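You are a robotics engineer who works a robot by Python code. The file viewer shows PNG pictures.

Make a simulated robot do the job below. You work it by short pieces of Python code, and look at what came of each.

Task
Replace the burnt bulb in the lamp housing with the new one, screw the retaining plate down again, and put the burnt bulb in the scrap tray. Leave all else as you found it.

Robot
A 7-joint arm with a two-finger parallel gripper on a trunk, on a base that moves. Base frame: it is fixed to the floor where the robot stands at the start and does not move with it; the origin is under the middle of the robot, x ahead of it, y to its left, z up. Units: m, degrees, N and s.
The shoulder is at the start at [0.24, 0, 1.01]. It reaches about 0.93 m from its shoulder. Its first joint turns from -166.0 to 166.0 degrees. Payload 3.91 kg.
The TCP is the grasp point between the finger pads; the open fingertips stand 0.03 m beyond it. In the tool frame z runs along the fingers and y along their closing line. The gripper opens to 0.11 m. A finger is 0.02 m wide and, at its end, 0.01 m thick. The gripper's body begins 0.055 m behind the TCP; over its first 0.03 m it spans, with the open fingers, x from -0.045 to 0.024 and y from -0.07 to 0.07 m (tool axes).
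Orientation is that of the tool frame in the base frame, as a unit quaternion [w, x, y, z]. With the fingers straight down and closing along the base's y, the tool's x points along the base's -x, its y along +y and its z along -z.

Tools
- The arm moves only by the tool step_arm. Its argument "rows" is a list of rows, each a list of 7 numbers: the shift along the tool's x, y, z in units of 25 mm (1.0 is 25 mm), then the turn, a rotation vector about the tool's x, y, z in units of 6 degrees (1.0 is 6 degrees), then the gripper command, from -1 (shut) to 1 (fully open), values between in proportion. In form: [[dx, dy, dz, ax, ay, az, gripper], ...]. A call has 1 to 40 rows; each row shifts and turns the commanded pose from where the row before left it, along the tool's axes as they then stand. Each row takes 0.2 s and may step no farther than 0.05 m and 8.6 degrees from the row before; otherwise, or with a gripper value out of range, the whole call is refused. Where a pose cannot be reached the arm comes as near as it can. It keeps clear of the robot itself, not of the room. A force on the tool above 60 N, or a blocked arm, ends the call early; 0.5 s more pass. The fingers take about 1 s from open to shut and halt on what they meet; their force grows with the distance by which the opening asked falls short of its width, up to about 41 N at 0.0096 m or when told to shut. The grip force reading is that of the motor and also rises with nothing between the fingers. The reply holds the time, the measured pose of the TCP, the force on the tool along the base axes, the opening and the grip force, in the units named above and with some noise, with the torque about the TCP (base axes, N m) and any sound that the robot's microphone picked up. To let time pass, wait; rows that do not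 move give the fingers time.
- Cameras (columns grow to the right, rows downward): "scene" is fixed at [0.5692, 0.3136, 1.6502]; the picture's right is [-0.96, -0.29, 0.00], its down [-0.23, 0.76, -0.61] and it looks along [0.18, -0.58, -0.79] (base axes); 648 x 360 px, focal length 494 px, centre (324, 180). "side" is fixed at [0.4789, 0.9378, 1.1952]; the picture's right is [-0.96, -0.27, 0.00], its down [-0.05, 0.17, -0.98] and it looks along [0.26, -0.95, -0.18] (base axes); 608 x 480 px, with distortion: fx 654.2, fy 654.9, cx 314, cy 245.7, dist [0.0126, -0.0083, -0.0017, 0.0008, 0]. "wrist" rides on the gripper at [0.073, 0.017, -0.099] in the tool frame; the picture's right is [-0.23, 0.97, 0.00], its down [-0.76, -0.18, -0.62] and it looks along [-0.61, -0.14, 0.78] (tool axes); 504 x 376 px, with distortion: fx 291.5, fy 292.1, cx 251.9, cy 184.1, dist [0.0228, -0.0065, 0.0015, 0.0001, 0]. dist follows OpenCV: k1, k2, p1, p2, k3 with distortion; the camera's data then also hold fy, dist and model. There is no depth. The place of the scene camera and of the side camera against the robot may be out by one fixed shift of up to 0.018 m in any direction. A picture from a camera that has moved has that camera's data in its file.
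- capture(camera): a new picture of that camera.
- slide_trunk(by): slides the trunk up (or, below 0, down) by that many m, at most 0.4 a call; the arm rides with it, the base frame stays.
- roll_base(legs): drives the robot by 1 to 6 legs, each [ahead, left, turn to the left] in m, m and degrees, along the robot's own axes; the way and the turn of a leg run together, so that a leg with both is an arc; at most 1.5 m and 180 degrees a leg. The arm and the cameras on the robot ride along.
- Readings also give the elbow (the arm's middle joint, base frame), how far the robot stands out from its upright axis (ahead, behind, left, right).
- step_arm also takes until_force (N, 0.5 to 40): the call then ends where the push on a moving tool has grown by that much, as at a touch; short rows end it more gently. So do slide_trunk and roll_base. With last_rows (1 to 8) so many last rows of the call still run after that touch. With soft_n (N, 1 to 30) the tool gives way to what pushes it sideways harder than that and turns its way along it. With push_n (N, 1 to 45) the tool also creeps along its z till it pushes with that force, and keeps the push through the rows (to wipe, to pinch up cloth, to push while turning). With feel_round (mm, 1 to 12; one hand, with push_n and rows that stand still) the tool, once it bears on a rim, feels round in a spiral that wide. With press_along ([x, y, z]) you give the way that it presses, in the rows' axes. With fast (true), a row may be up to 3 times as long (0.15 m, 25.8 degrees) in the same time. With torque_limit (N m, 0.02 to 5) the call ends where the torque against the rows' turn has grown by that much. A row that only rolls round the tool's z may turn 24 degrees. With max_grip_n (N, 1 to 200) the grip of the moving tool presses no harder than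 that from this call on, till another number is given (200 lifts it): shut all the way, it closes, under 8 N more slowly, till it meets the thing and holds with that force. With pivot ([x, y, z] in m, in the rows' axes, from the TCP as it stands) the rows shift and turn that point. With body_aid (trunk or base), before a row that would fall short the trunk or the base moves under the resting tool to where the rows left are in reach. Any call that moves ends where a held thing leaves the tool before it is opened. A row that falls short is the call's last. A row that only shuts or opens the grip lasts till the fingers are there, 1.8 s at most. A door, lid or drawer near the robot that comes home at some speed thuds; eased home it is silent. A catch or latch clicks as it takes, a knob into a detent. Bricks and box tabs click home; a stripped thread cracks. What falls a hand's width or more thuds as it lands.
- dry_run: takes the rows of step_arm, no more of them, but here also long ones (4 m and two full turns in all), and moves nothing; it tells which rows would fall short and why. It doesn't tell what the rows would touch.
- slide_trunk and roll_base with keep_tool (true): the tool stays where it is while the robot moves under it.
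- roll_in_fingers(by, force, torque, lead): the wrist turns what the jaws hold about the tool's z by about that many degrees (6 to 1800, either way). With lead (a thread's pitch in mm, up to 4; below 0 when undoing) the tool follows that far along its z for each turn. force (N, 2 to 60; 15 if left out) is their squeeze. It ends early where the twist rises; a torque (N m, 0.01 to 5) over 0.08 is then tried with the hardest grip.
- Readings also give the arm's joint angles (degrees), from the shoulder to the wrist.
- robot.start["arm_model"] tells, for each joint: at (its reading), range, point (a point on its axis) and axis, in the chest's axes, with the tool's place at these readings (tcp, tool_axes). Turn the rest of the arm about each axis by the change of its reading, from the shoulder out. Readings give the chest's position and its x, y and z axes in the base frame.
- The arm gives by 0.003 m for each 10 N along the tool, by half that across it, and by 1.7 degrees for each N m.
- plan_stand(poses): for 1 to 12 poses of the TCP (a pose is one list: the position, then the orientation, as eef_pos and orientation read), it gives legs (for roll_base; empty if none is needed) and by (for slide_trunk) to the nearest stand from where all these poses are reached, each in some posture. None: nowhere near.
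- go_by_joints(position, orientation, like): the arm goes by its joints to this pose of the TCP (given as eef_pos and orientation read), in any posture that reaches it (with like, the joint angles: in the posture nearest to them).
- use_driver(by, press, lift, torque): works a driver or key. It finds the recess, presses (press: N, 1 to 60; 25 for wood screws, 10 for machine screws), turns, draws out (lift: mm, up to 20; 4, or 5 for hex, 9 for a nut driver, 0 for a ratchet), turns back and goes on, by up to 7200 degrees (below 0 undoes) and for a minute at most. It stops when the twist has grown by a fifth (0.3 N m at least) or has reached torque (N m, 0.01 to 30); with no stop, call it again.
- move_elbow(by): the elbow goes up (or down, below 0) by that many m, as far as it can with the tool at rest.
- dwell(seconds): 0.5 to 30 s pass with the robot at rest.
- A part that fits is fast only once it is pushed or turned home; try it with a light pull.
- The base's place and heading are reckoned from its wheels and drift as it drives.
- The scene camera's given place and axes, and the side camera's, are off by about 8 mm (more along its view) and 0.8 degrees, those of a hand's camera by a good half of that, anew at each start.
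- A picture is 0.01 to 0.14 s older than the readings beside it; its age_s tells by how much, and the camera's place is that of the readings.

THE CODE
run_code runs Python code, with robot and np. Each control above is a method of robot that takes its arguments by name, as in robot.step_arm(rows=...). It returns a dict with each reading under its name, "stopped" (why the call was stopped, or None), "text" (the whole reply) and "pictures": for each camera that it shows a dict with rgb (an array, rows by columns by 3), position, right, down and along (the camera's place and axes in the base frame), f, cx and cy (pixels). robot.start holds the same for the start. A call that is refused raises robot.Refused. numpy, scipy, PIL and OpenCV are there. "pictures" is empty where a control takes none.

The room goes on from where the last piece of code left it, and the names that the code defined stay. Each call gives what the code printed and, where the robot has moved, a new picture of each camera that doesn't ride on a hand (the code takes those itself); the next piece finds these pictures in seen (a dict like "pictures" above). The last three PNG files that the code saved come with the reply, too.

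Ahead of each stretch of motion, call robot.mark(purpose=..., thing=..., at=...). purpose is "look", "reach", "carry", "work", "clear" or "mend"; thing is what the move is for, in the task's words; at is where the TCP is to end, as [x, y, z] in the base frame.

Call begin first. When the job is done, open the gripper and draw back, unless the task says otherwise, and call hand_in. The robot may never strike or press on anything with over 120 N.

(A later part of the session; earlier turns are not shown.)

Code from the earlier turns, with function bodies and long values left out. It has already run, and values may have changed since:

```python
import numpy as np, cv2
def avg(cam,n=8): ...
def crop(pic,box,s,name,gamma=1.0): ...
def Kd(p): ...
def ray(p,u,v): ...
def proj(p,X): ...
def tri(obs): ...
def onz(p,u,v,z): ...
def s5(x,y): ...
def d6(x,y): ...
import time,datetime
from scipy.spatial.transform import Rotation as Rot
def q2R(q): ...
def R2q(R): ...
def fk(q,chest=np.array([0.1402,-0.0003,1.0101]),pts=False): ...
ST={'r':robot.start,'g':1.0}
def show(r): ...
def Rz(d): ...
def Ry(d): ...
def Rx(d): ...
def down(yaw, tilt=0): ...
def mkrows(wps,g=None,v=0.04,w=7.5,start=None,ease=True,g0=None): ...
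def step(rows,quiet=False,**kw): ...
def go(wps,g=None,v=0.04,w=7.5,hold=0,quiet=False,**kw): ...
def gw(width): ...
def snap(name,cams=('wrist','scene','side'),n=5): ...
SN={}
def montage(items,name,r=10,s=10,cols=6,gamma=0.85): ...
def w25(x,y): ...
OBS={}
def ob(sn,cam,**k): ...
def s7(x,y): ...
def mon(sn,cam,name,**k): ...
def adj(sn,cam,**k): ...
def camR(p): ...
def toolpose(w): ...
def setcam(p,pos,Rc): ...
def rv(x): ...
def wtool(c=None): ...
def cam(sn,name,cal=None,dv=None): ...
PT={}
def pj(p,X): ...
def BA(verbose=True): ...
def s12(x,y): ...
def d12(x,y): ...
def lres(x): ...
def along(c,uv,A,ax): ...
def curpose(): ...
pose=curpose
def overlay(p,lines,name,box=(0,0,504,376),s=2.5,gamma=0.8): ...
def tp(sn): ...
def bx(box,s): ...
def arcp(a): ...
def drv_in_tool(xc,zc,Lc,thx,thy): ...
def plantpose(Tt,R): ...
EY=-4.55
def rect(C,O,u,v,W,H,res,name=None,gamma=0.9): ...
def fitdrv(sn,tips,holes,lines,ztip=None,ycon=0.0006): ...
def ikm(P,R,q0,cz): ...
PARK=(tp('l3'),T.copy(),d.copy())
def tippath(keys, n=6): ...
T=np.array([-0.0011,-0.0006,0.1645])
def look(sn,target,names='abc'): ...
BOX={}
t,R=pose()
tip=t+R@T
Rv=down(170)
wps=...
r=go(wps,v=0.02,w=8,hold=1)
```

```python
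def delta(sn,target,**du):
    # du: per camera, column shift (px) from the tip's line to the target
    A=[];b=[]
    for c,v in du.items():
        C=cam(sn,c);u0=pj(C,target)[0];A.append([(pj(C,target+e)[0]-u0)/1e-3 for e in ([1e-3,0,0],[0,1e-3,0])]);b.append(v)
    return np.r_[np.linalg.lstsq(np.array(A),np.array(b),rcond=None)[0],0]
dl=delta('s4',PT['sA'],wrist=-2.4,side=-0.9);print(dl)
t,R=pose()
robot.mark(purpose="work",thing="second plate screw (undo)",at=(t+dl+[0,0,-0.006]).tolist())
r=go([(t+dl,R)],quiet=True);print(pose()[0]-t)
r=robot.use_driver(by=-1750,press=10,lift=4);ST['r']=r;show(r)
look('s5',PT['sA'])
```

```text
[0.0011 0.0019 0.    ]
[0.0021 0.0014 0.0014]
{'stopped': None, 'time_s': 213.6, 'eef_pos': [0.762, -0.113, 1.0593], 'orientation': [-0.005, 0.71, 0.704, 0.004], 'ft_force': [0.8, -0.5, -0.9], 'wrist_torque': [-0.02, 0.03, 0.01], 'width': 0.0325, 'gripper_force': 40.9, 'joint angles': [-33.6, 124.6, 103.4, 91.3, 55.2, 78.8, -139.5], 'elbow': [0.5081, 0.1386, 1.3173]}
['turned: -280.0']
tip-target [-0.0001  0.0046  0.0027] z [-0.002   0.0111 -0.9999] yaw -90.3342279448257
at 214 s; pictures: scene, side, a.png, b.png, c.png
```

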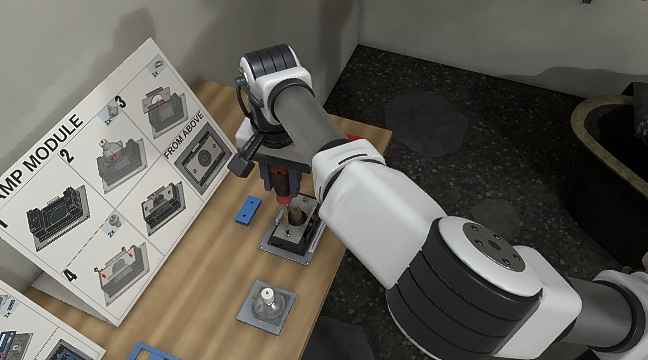

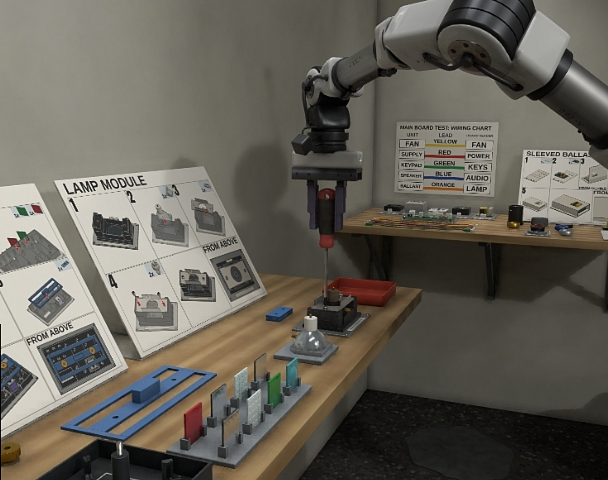

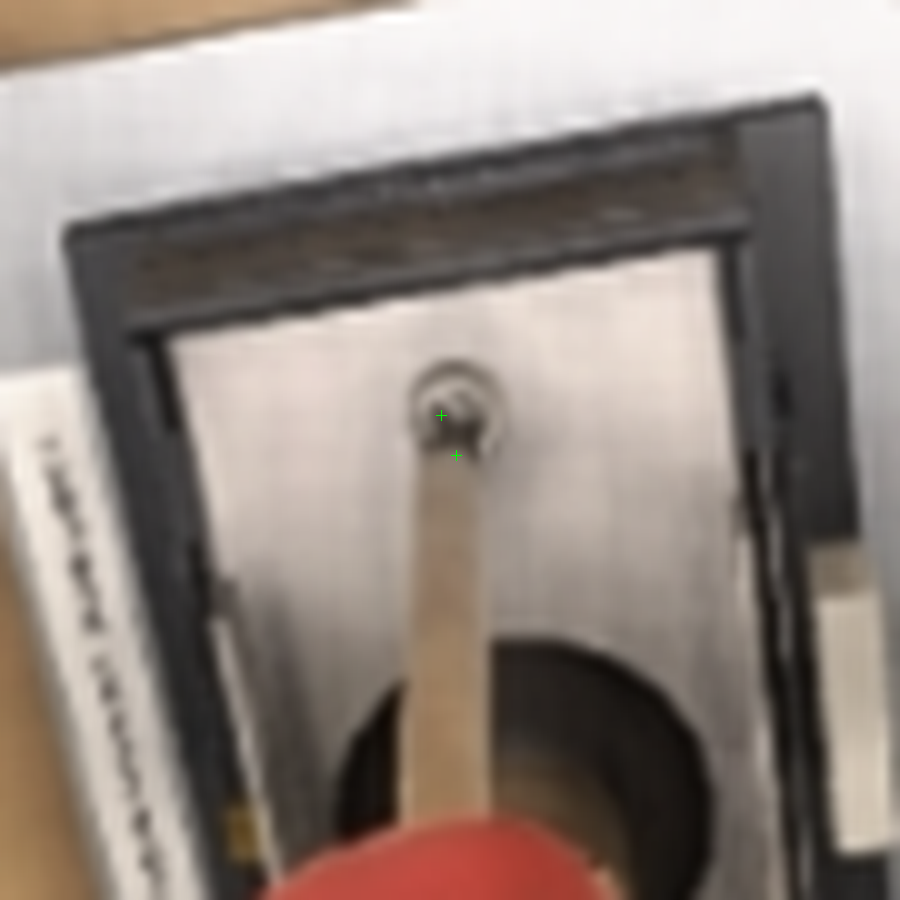

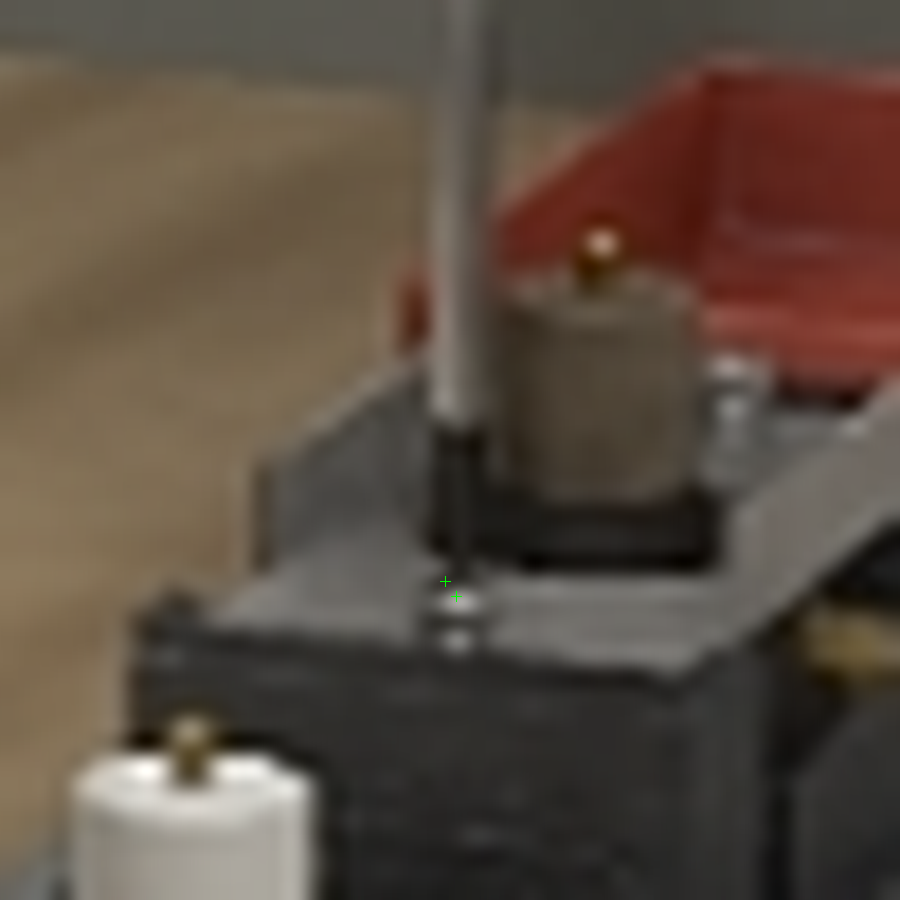

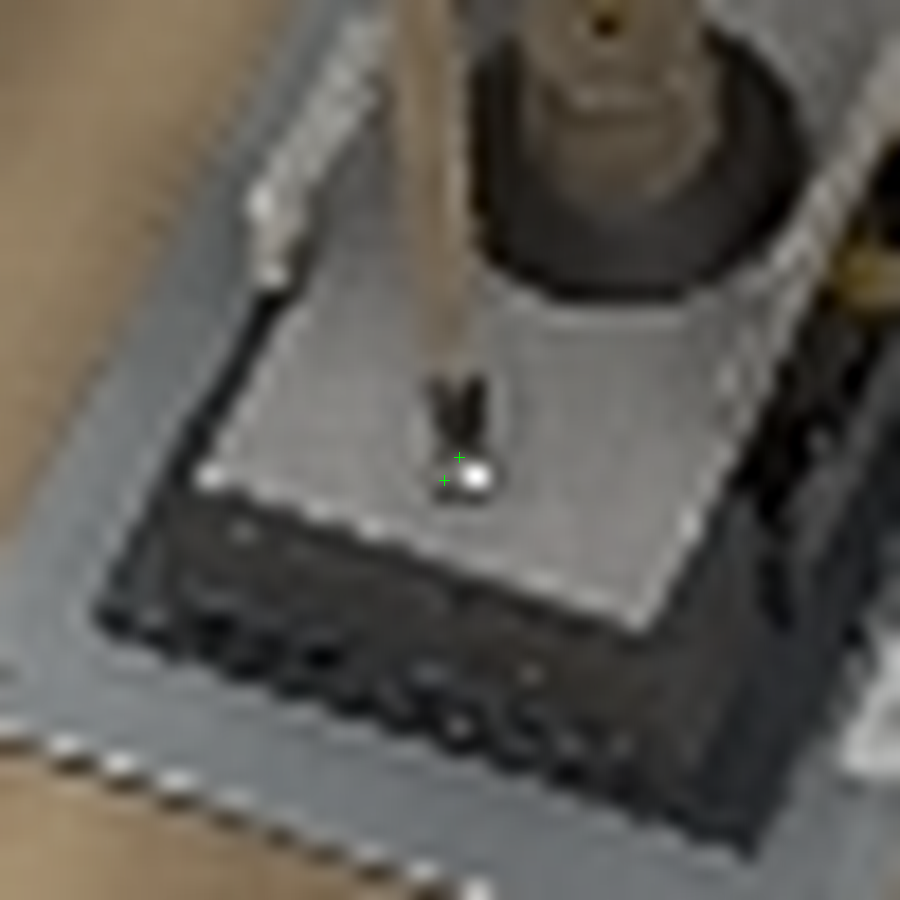

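```python
r=robot.use_driver(by=-1450,press=10,lift=4);ST['r']=r;show(r)
look('s6',PT['sA'])
```

```text
{'stopped': None, 'time_s': 258.8, 'eef_pos': [0.7612, -0.1144, 1.0612], 'orientation': [-0.005, 0.801, 0.599, 0.005], 'ft_force': [0.9, -0.7, -0.9], 'wrist_torque': [0.0, 0.02, 0.01], 'width': 0.0322, 'gripper_force': 41.1, 'joint angles': [-33.7, 123.9, 102.4, 91.3, 56.4, 79.6, -124.1], 'elbow': [0.5114, 0.1394, 1.3124]}
['turned: -1090.0']
tip-target [-0.0004  0.0032  0.0053] z [ 0.0036  0.0146 -0.9999] yaw -106.33063781193404
at 259 s; pictures: scene, side, a.png, b.png, c.png
```

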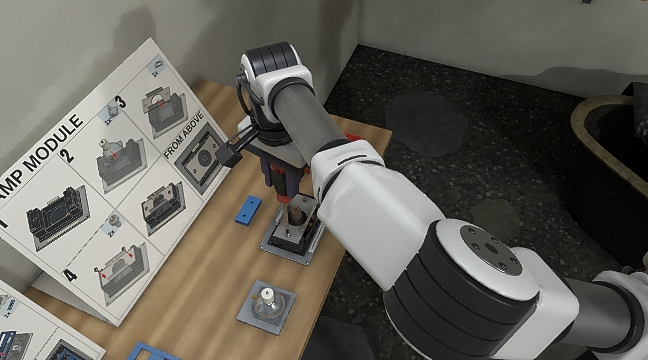

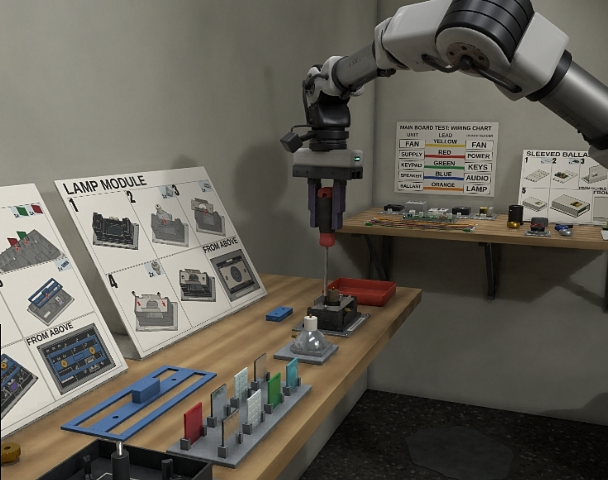

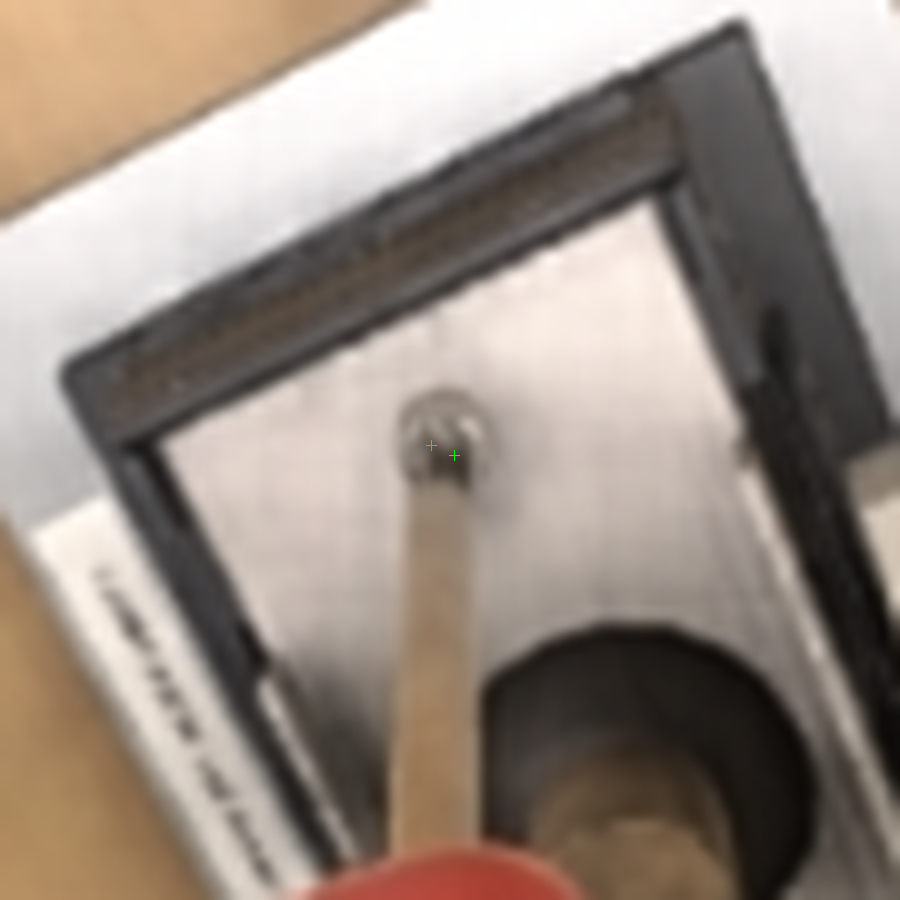

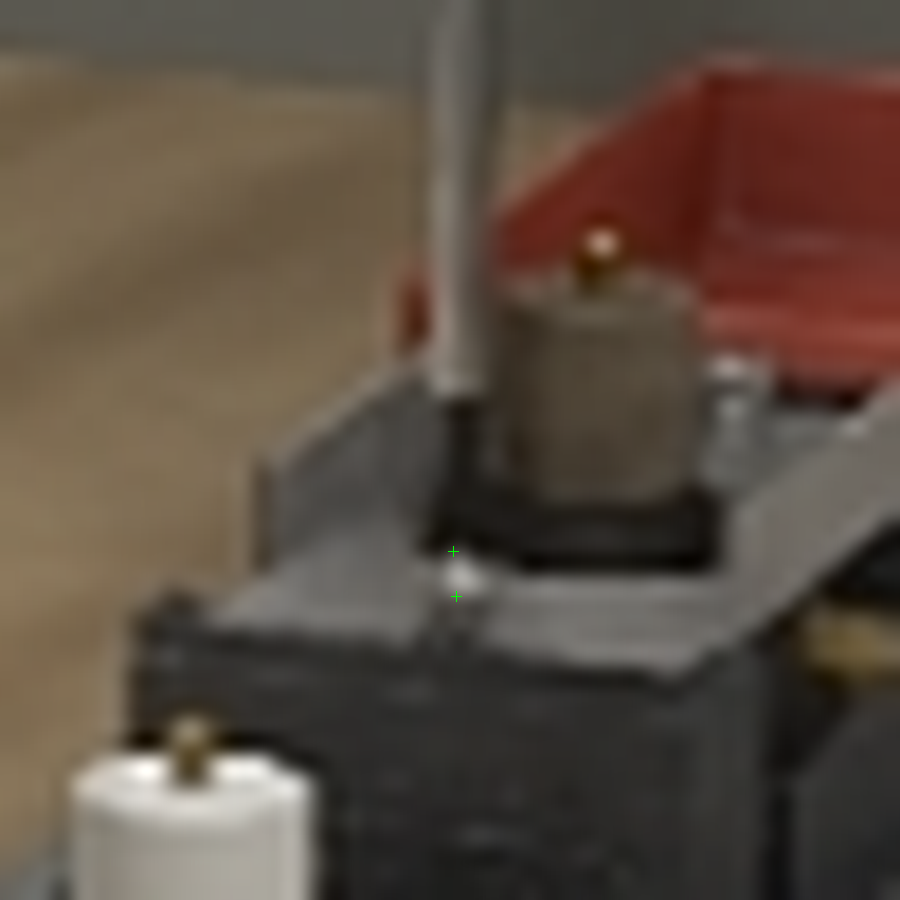

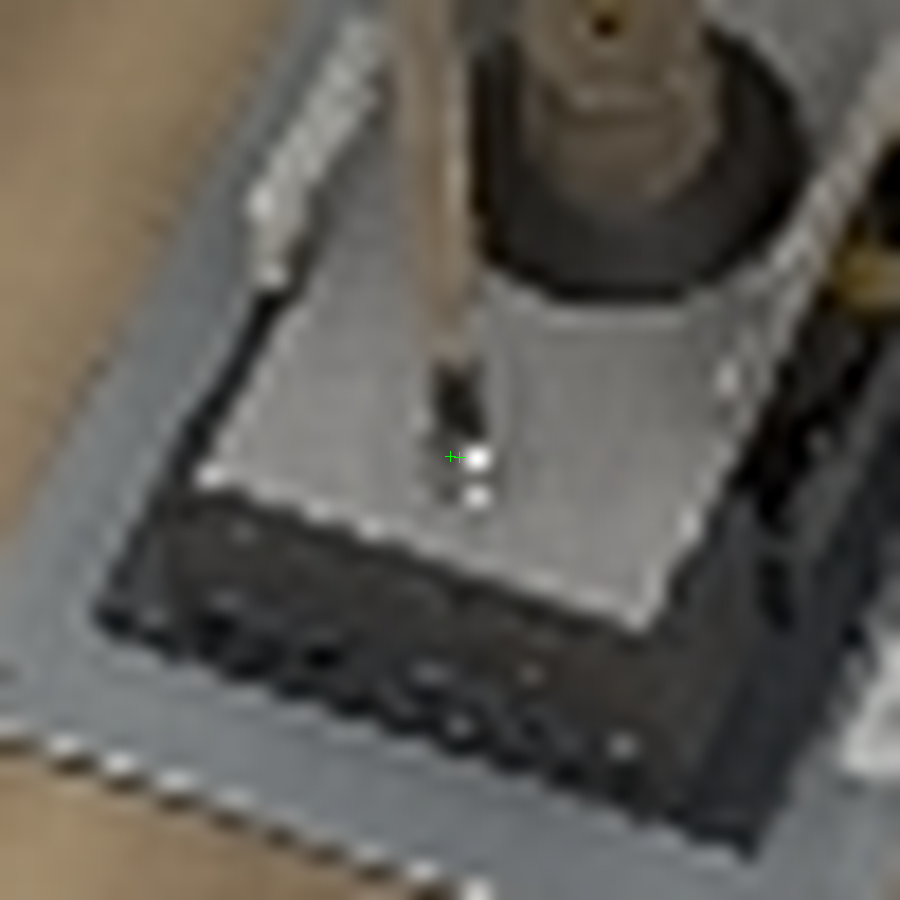

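```python
(tP,RP),TPk,dPk=PARK
Rlay=down(180+EY,90-3.4-0.6);Play=np.array([0.6655,-0.2497,0.8685])
t,R=pose();tip=t+R@T
tipL=Play+Rlay@T
wps=tippath([(tip+[0,0,0.02],down(245)),(tip+[0.002,-0.02,0.042],down(225,3)),(np.array([0.785,-0.22,0.945]),down(183,35)),(tipL+[0,0,0.075],Rlay)])
rows=mkrows(wps,v=0.035,w=7.5);print(len(rows),robot.dry_run(rows=rows)['text'])
robot.mark(purpose="carry",thing="screwdriver (lay it aside)",at=Play.tolist())
r=step(rows)
```

```text
19 every row is in reach
{'stopped': None, 'time_s': 263.2, 'eef_pos': [0.6669, -0.249, 0.9458], 'orientation': [0.027, 0.731, -0.031, 0.681], 'ft_force': [-0.2, -0.2, 0.3], 'wrist_torque': [0.01, 0.05, -0.02], 'width': 0.0322, 'gripper_force': 41.2, 'joint angles': [1.5, 113.1, 136.5, 131.6, 163.4, 108.2, -145.5], 'elbow': [0.5805, -0.032, 1.2388]}
["joints allow a turn about the tool's z of: [330.0, -20.0]"]
at 263 s; pictures: scene, side
```

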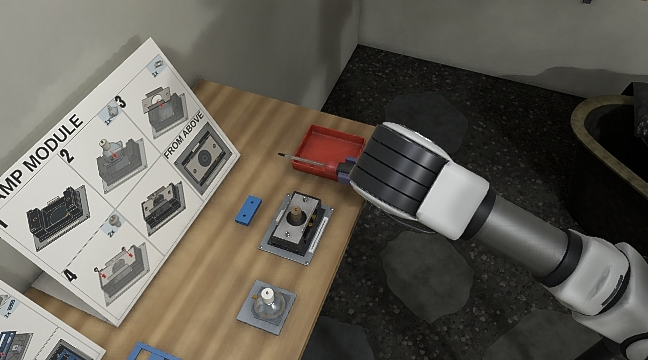

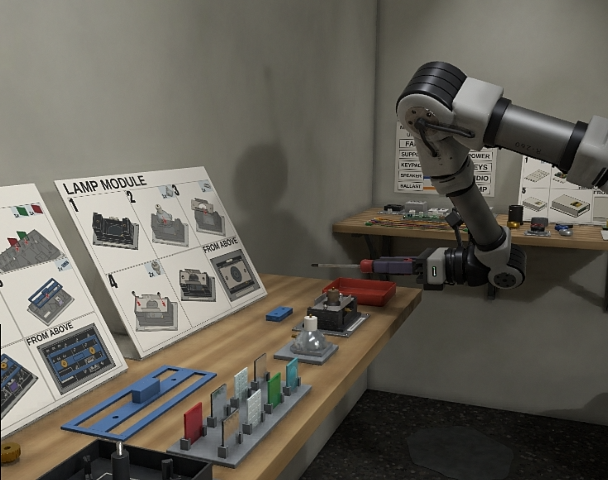

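```python
snap('p0');print(pose()[0]-Play)
r=robot.slide_trunk(by=-0.068);ST['r']=r;show(r)
t,R=pose();print(t-Play)
snap('p1')
t,R=tp('p1');ln=[np.array([t+R@[0,0,k] for k in [-0.03,0.1,0.163]]),PT['sB']+[0,0,0.0034],PT['sA']+[0,0,0.003],PT['c2'],PT['c4'],PT['old']]
overlay(cam('p1','wrist'),ln,'a.png',(0,40,330,280),4,0.9)
```

```text
[0.0006 0.0019 0.0763]
{'stopped': None, 'time_s': 264.6, 'eef_pos': [0.6662, -0.2482, 0.8781], 'orientation': [0.029, 0.732, -0.032, 0.68], 'ft_force': [0.1, 0.5, -0.5], 'wrist_torque': [-0.01, 0.06, 0.0], 'width': 0.0322, 'gripper_force': 41.1, 'joint angles': [1.4, 113.0, 136.4, 131.7, 163.4, 108.2, -145.4], 'elbow': [0.5794, -0.0348, 1.1714]}
[-0.0004  0.0008  0.0105]
at 265 s; pictures: scene, side, a.png
```

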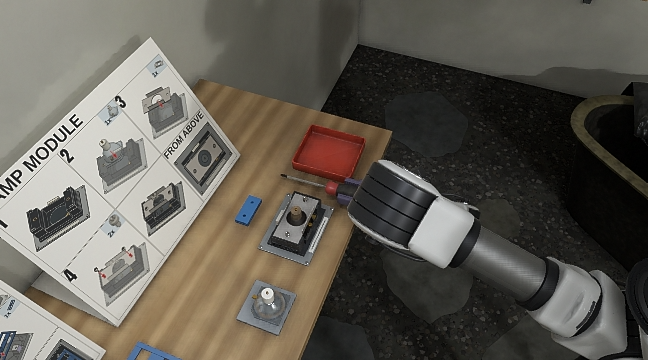

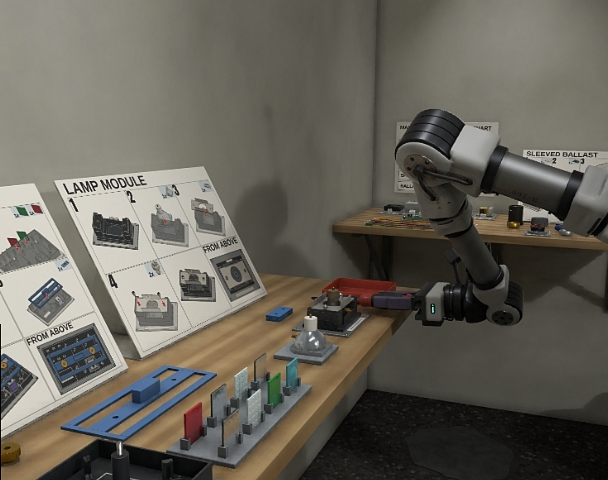

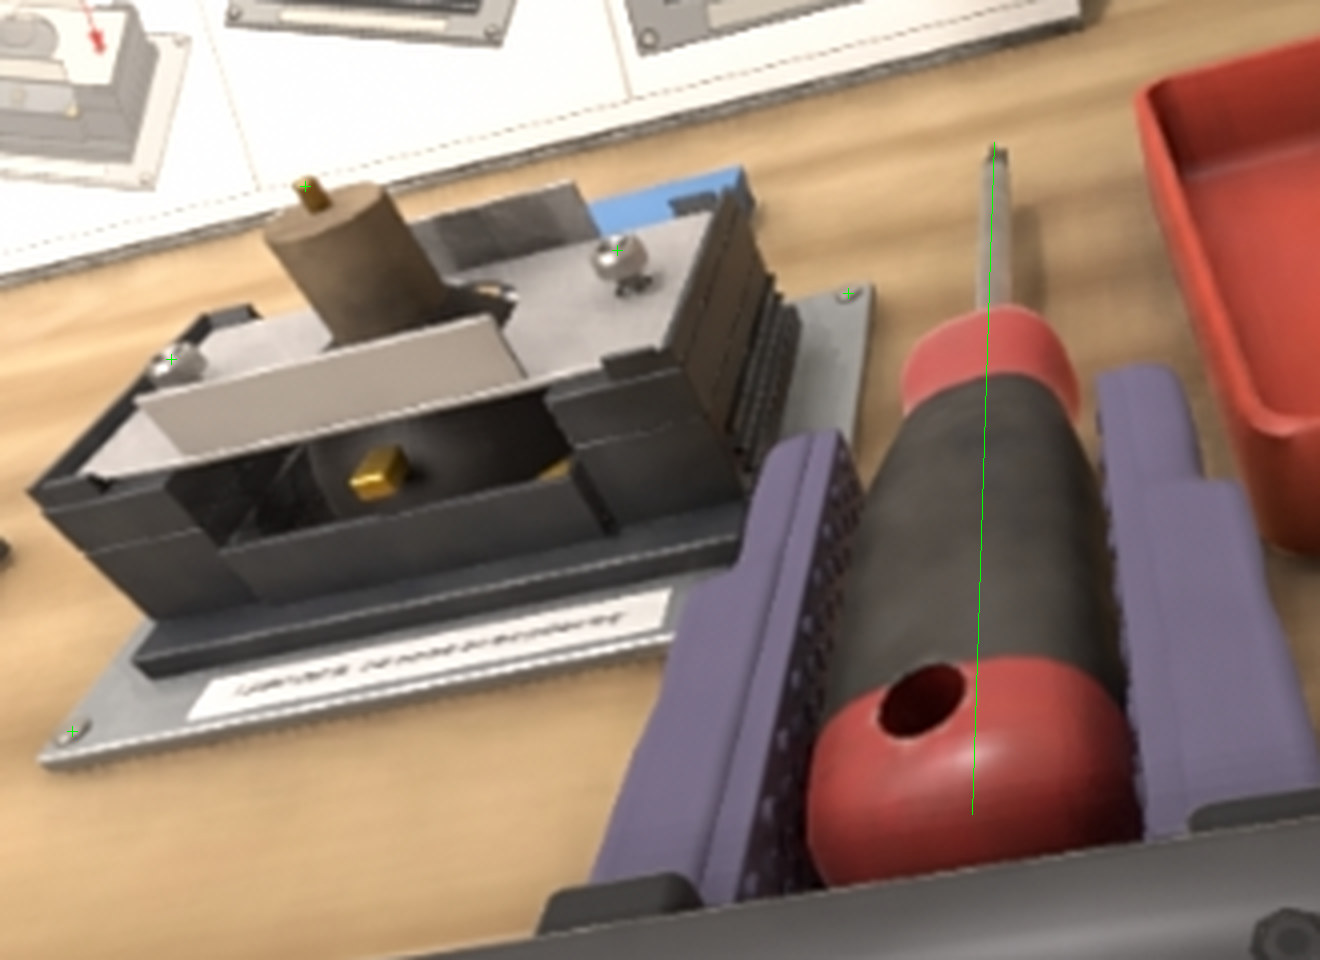

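```python
t,R=pose()
r=go([(t+[0,0,-0.014],R)],v=0.003,until_force=2.0)
print(pose()[0]-Play)
robot.mark(purpose="clear",thing="screwdriver",at=(pose()[0]+[-0.02,0,0.05]).tolist())
r=step([[0,0,0,0,0,0,gw(0.040)]])
s=snap('p2');PARK2=tp('p2');QPARK=r['joint angles']
t,R=tp('p2');ln=[np.array([t+R@[0,0,k] for k in [-0.03,0.1,0.163]])]
overlay(cam('p2','wrist'),ln,'a.png',(170,40,330,280),5,0.9)
```

```text
{'stopped': "stopped in row 5: the force on the tool changed by as much as was asked; the commanded pose now lies on the row's line, as far along as the tool got", 'time_s': 266.2, 'eef_pos': [0.6663, -0.2467, 0.8697], 'orientation': [0.029, 0.732, -0.033, 0.68], 'ft_force': [-0.6, -0.8, -1.0], 'wrist_torque': [0.03, 0.06, 0.0], 'width': 0.0322, 'gripper_force': 40.7, 'joint angles': [2.2, 112.4, 137.7, 131.2, 163.7, 108.5, -146.4], 'elbow': [0.5818, -0.036, 1.1674]}
["joints allow a turn about the tool's z of: [330.0, -20.0]", "stopped in row 5: the force on the tool changed by as much as was asked; the commanded pose now lies on the row's line, as far along as the tool got"]
[0.001  0.0024 0.0022]
{'stopped': None, 'time_s': 267.0, 'eef_pos': [0.6663, -0.2467, 0.8692], 'orientation': [0.029, 0.732, -0.033, 0.68], 'ft_force': [0.1, -0.2, -1.1], 'wrist_torque': [-0.03, -0.03, 0.02], 'width': 0.0406, 'gripper_force': 0.1, 'joint angles': [2.2, 112.3, 137.7, 131.2, 163.8, 108.5, -146.4], 'elbow': [0.5818, -0.036, 1.1674]}
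['mean force: [-0.44, -0.23, -0.32]', "joints allow a turn about the tool's z of: [330.0, -20.0]"]
at 267 s; pictures: scene, side, a.png
```

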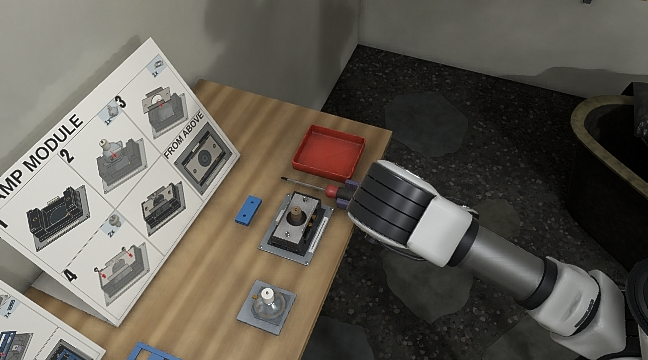

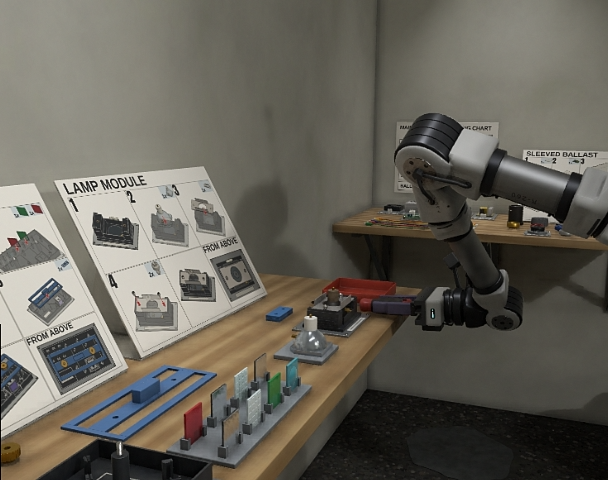

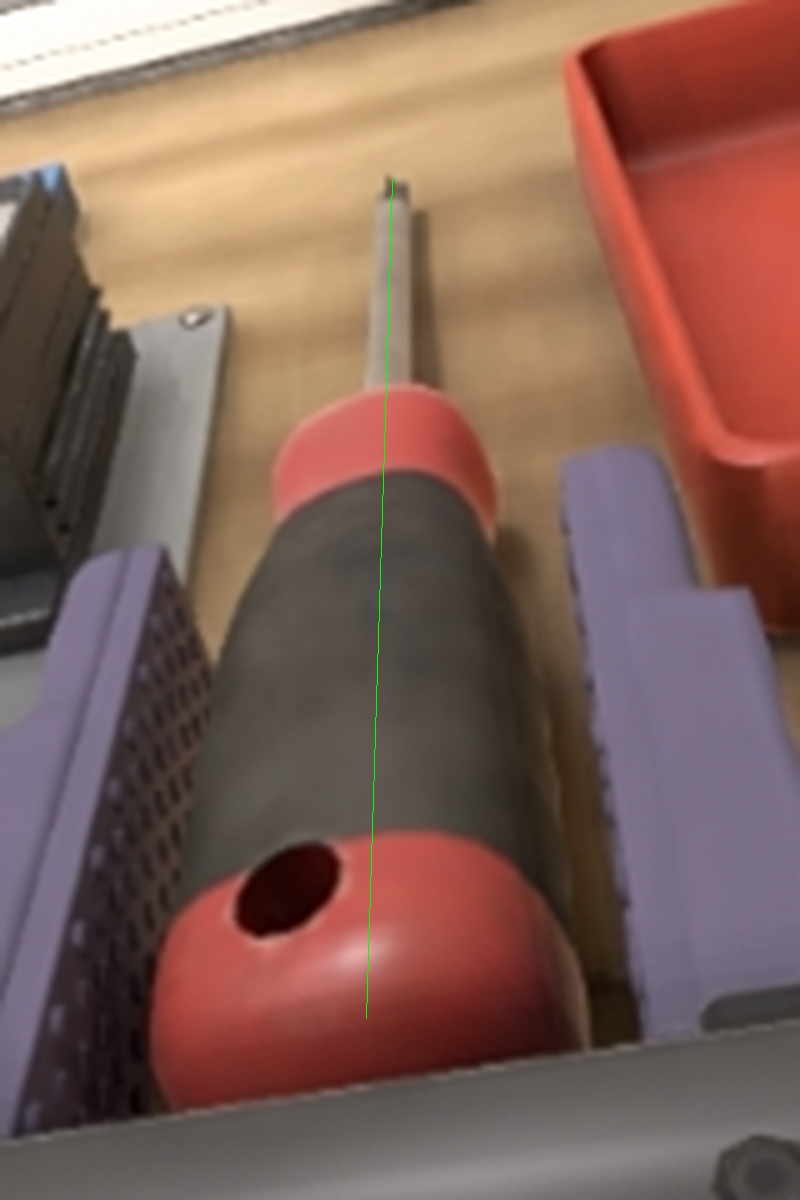

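```python
FT=np.array([0,0,0.0304])
def ptpath(keys,off):
    t,R=pose();ks=[(t+R@off,R)]+keys;out=[]
    for (a,Ra),(b,Rb) in zip(ks[:-1],ks[1:]):
        w=Rot.from_matrix(Ra.T@Rb).as_rotvec();m=max(1,int(np.degrees(np.linalg.norm(w))/10))
        for f in np.linspace(0,1,m+1)[1:]:
            Rf=Ra@rv(w*f);out.append((np.array(a)+(np.array(b)-a)*f-Rf@off,Rf))
    return out
t,R=pose();f0=t+R@FT
Rs=down(180+EY);hB=PT['sB']+[0,0,0.0034];hA=PT['sA']+[0,0,0.003]
wps=ptpath([(f0+[-0.008,0,0.035],R@Ry(-3)),(np.array([0.725,-0.225,0.935]),down(180+EY,40)),(hB+[-0.002,-0.002,0.025],down(180+EY,6)),(hB+[0,0,0.008],Rs)],FT)
rows=mkrows(wps,v=0.03,w=7.5)
for i,row in enumerate(rows): row[6]=gw(0.0406) if i<4 else gw(0.02)
print(len(rows),robot.dry_run(rows=rows)['text'])
robot.mark(purpose="reach",thing="first plate screw",at=(hB+[0,0,0.027]).tolist())
r=step(rows+[[0,0,0,0,0,0,rows[-1][6]]])
snap('f1');t,R=tp('f1');print(t+R@FT-hB)
overlay(cam('f1','wrist'),[hB,hA,PT['old'],PT['c1'],PT['c2'],PT['c3'],PT['c4'],t+R@FT],'a.png',(40,0,400,270),3.5,1.0)
overlay(cam('f1','side'),[hB,t+R@FT],'b.png',(300,250,380,330),12)
```

```text
14 every row is in reach
{'stopped': None, 'time_s': 270.3, 'eef_pos': [0.7527, -0.1983, 0.9315], 'orientation': [0.0, 0.999, -0.041, 0.0], 'ft_force': [-0.2, -0.7, -0.2], 'wrist_torque': [0.02, -0.03, -0.01], 'width': 0.0207, 'gripper_force': 0.0, 'joint angles': [-24.7, 101.7, 89.4, 90.7, 78.3, 90.4, -61.4], 'elbow': [0.5745, 0.1156, 1.1261]}
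["joints allow a turn about the tool's z of: [230.0, -120.0]"]
[-0.0026  0.0002  0.0069]
at 270 s; pictures: scene, side, a.png, b.png
```

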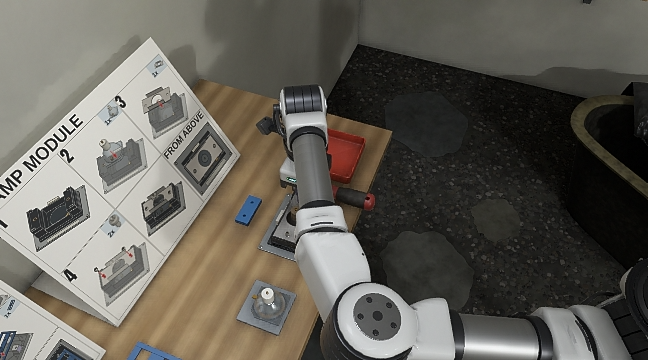

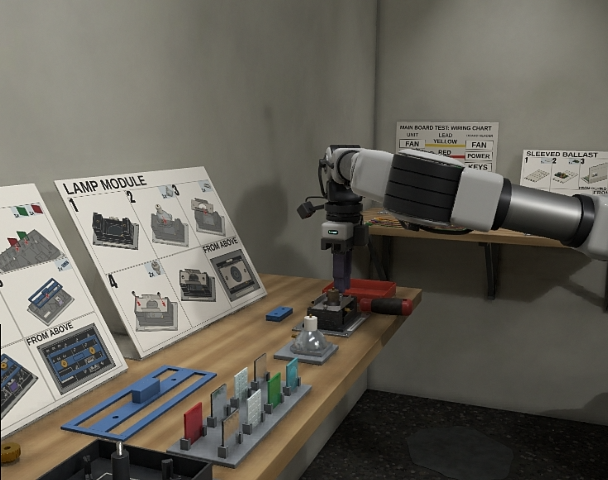

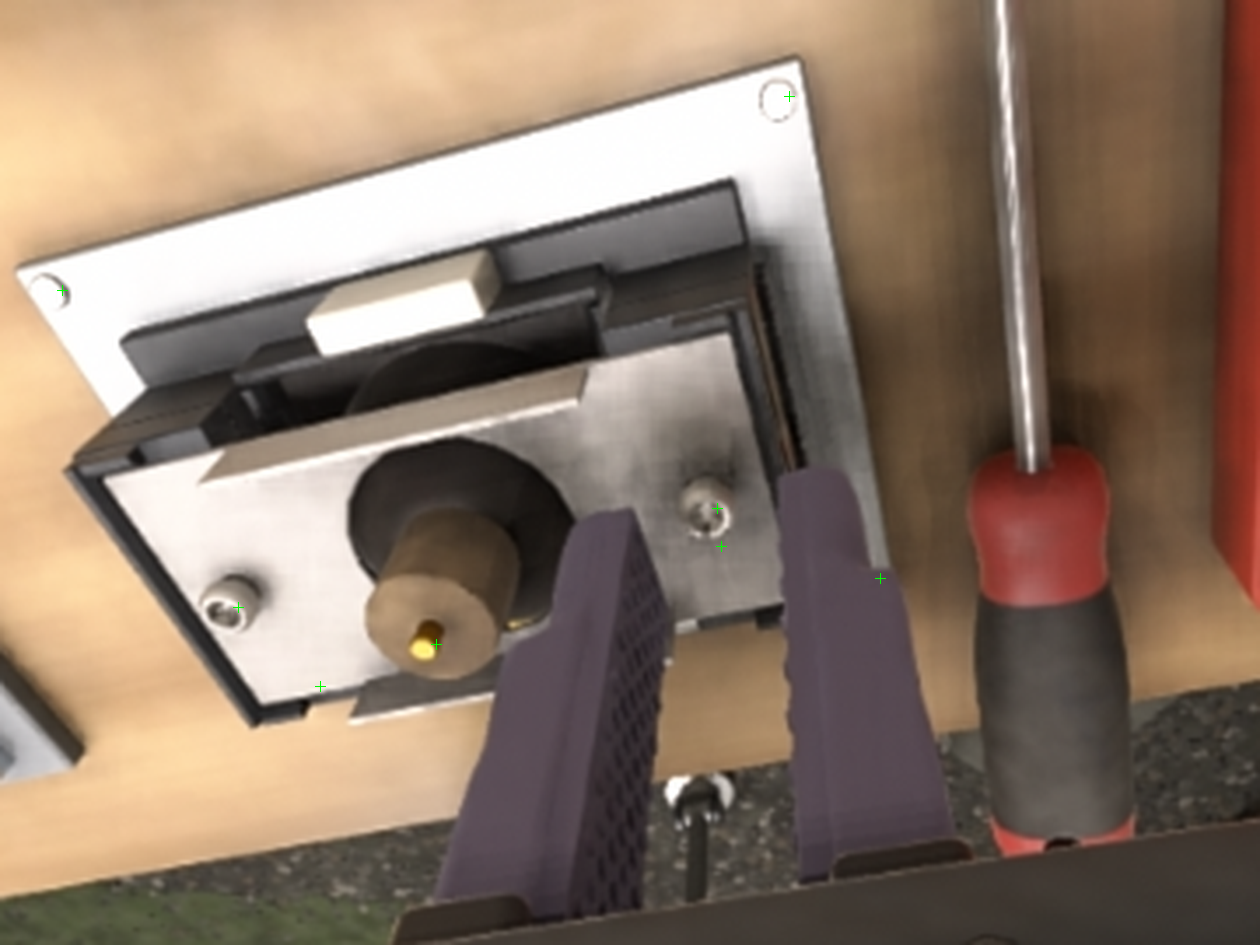

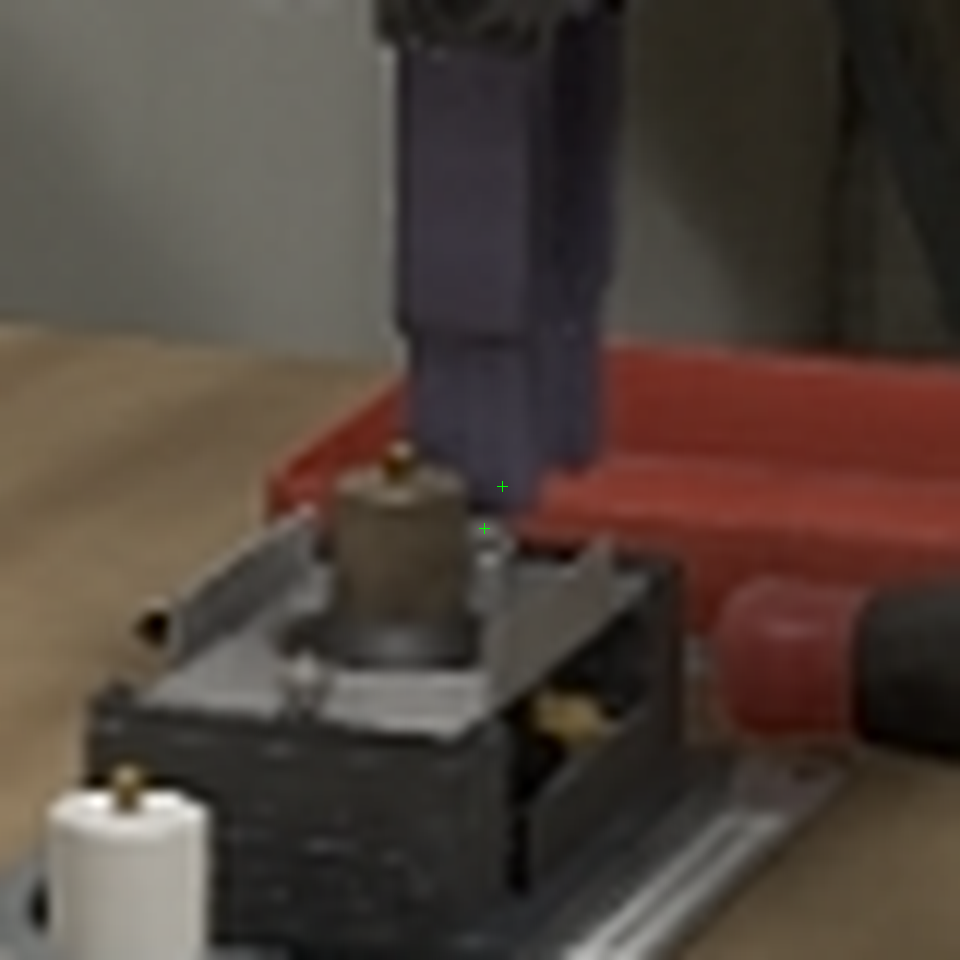

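```python
f=bx((40,0),3.5)
ob('f1','wrist',q1=f(728,334),q2=f(104,478),q3=f(262,705),fo1=f(580,401),fo2=f(201,482),fi3=f(349,721),h2=f(65,470),h3=f(252,726),c2=f(777,101),c3=f(49,292),k2=f(799,57),old=f(422,648),hB=f(707,519),hA=f(225,612),wb1=f(470,279),wb2=f(307,322))
f=bx((0,40),4)
ob('p1','wrist',fo1=f(576,183),fi4=f(492,316),fi3=f(135,400),q3=f(78,474),h3=f(28,492),c2=f(847,293),c4=f(70,731),k2=f(873,285),old=f(306,186),hB=f(617,248),hA=f(170,356))
f=bx((170,30),8)
ob('s1','wrist',q1=f(607,78),q4=f(776,485),q3=f(58,795),fo1=f(428,190),wb1=f(265,88),wb2=f(58,188),q2=w25(372,215),h2=w25(360,211),h3=f(50,818))
ob('w2','wrist',q1=w25(942,322),q4=w25(1155,285),fo1=w25(972,403),fi4=w25(1199,364))
ob('w1','wrist',q1=w25(524,410),q4=w25(643,327),q2=w25(693,587),q3=w25(798,532),fo1=w25(563,463),h2=w25(693,598),h3=w25(809,535))
mon(['f1','p1'],['wrist'],'a.png',gamma=1.0,cols=7,r=9)
montage([(a+n,SN[a][c],*uv) for (a,c,n),uv in OBS.items() if a in ['s1','w1','w2'] and n[0] in 'qfhw' and n!='hole'],'b.png',cols=7,r=9)
```

```text
at 270 s; pictures: a.png, b.png
```

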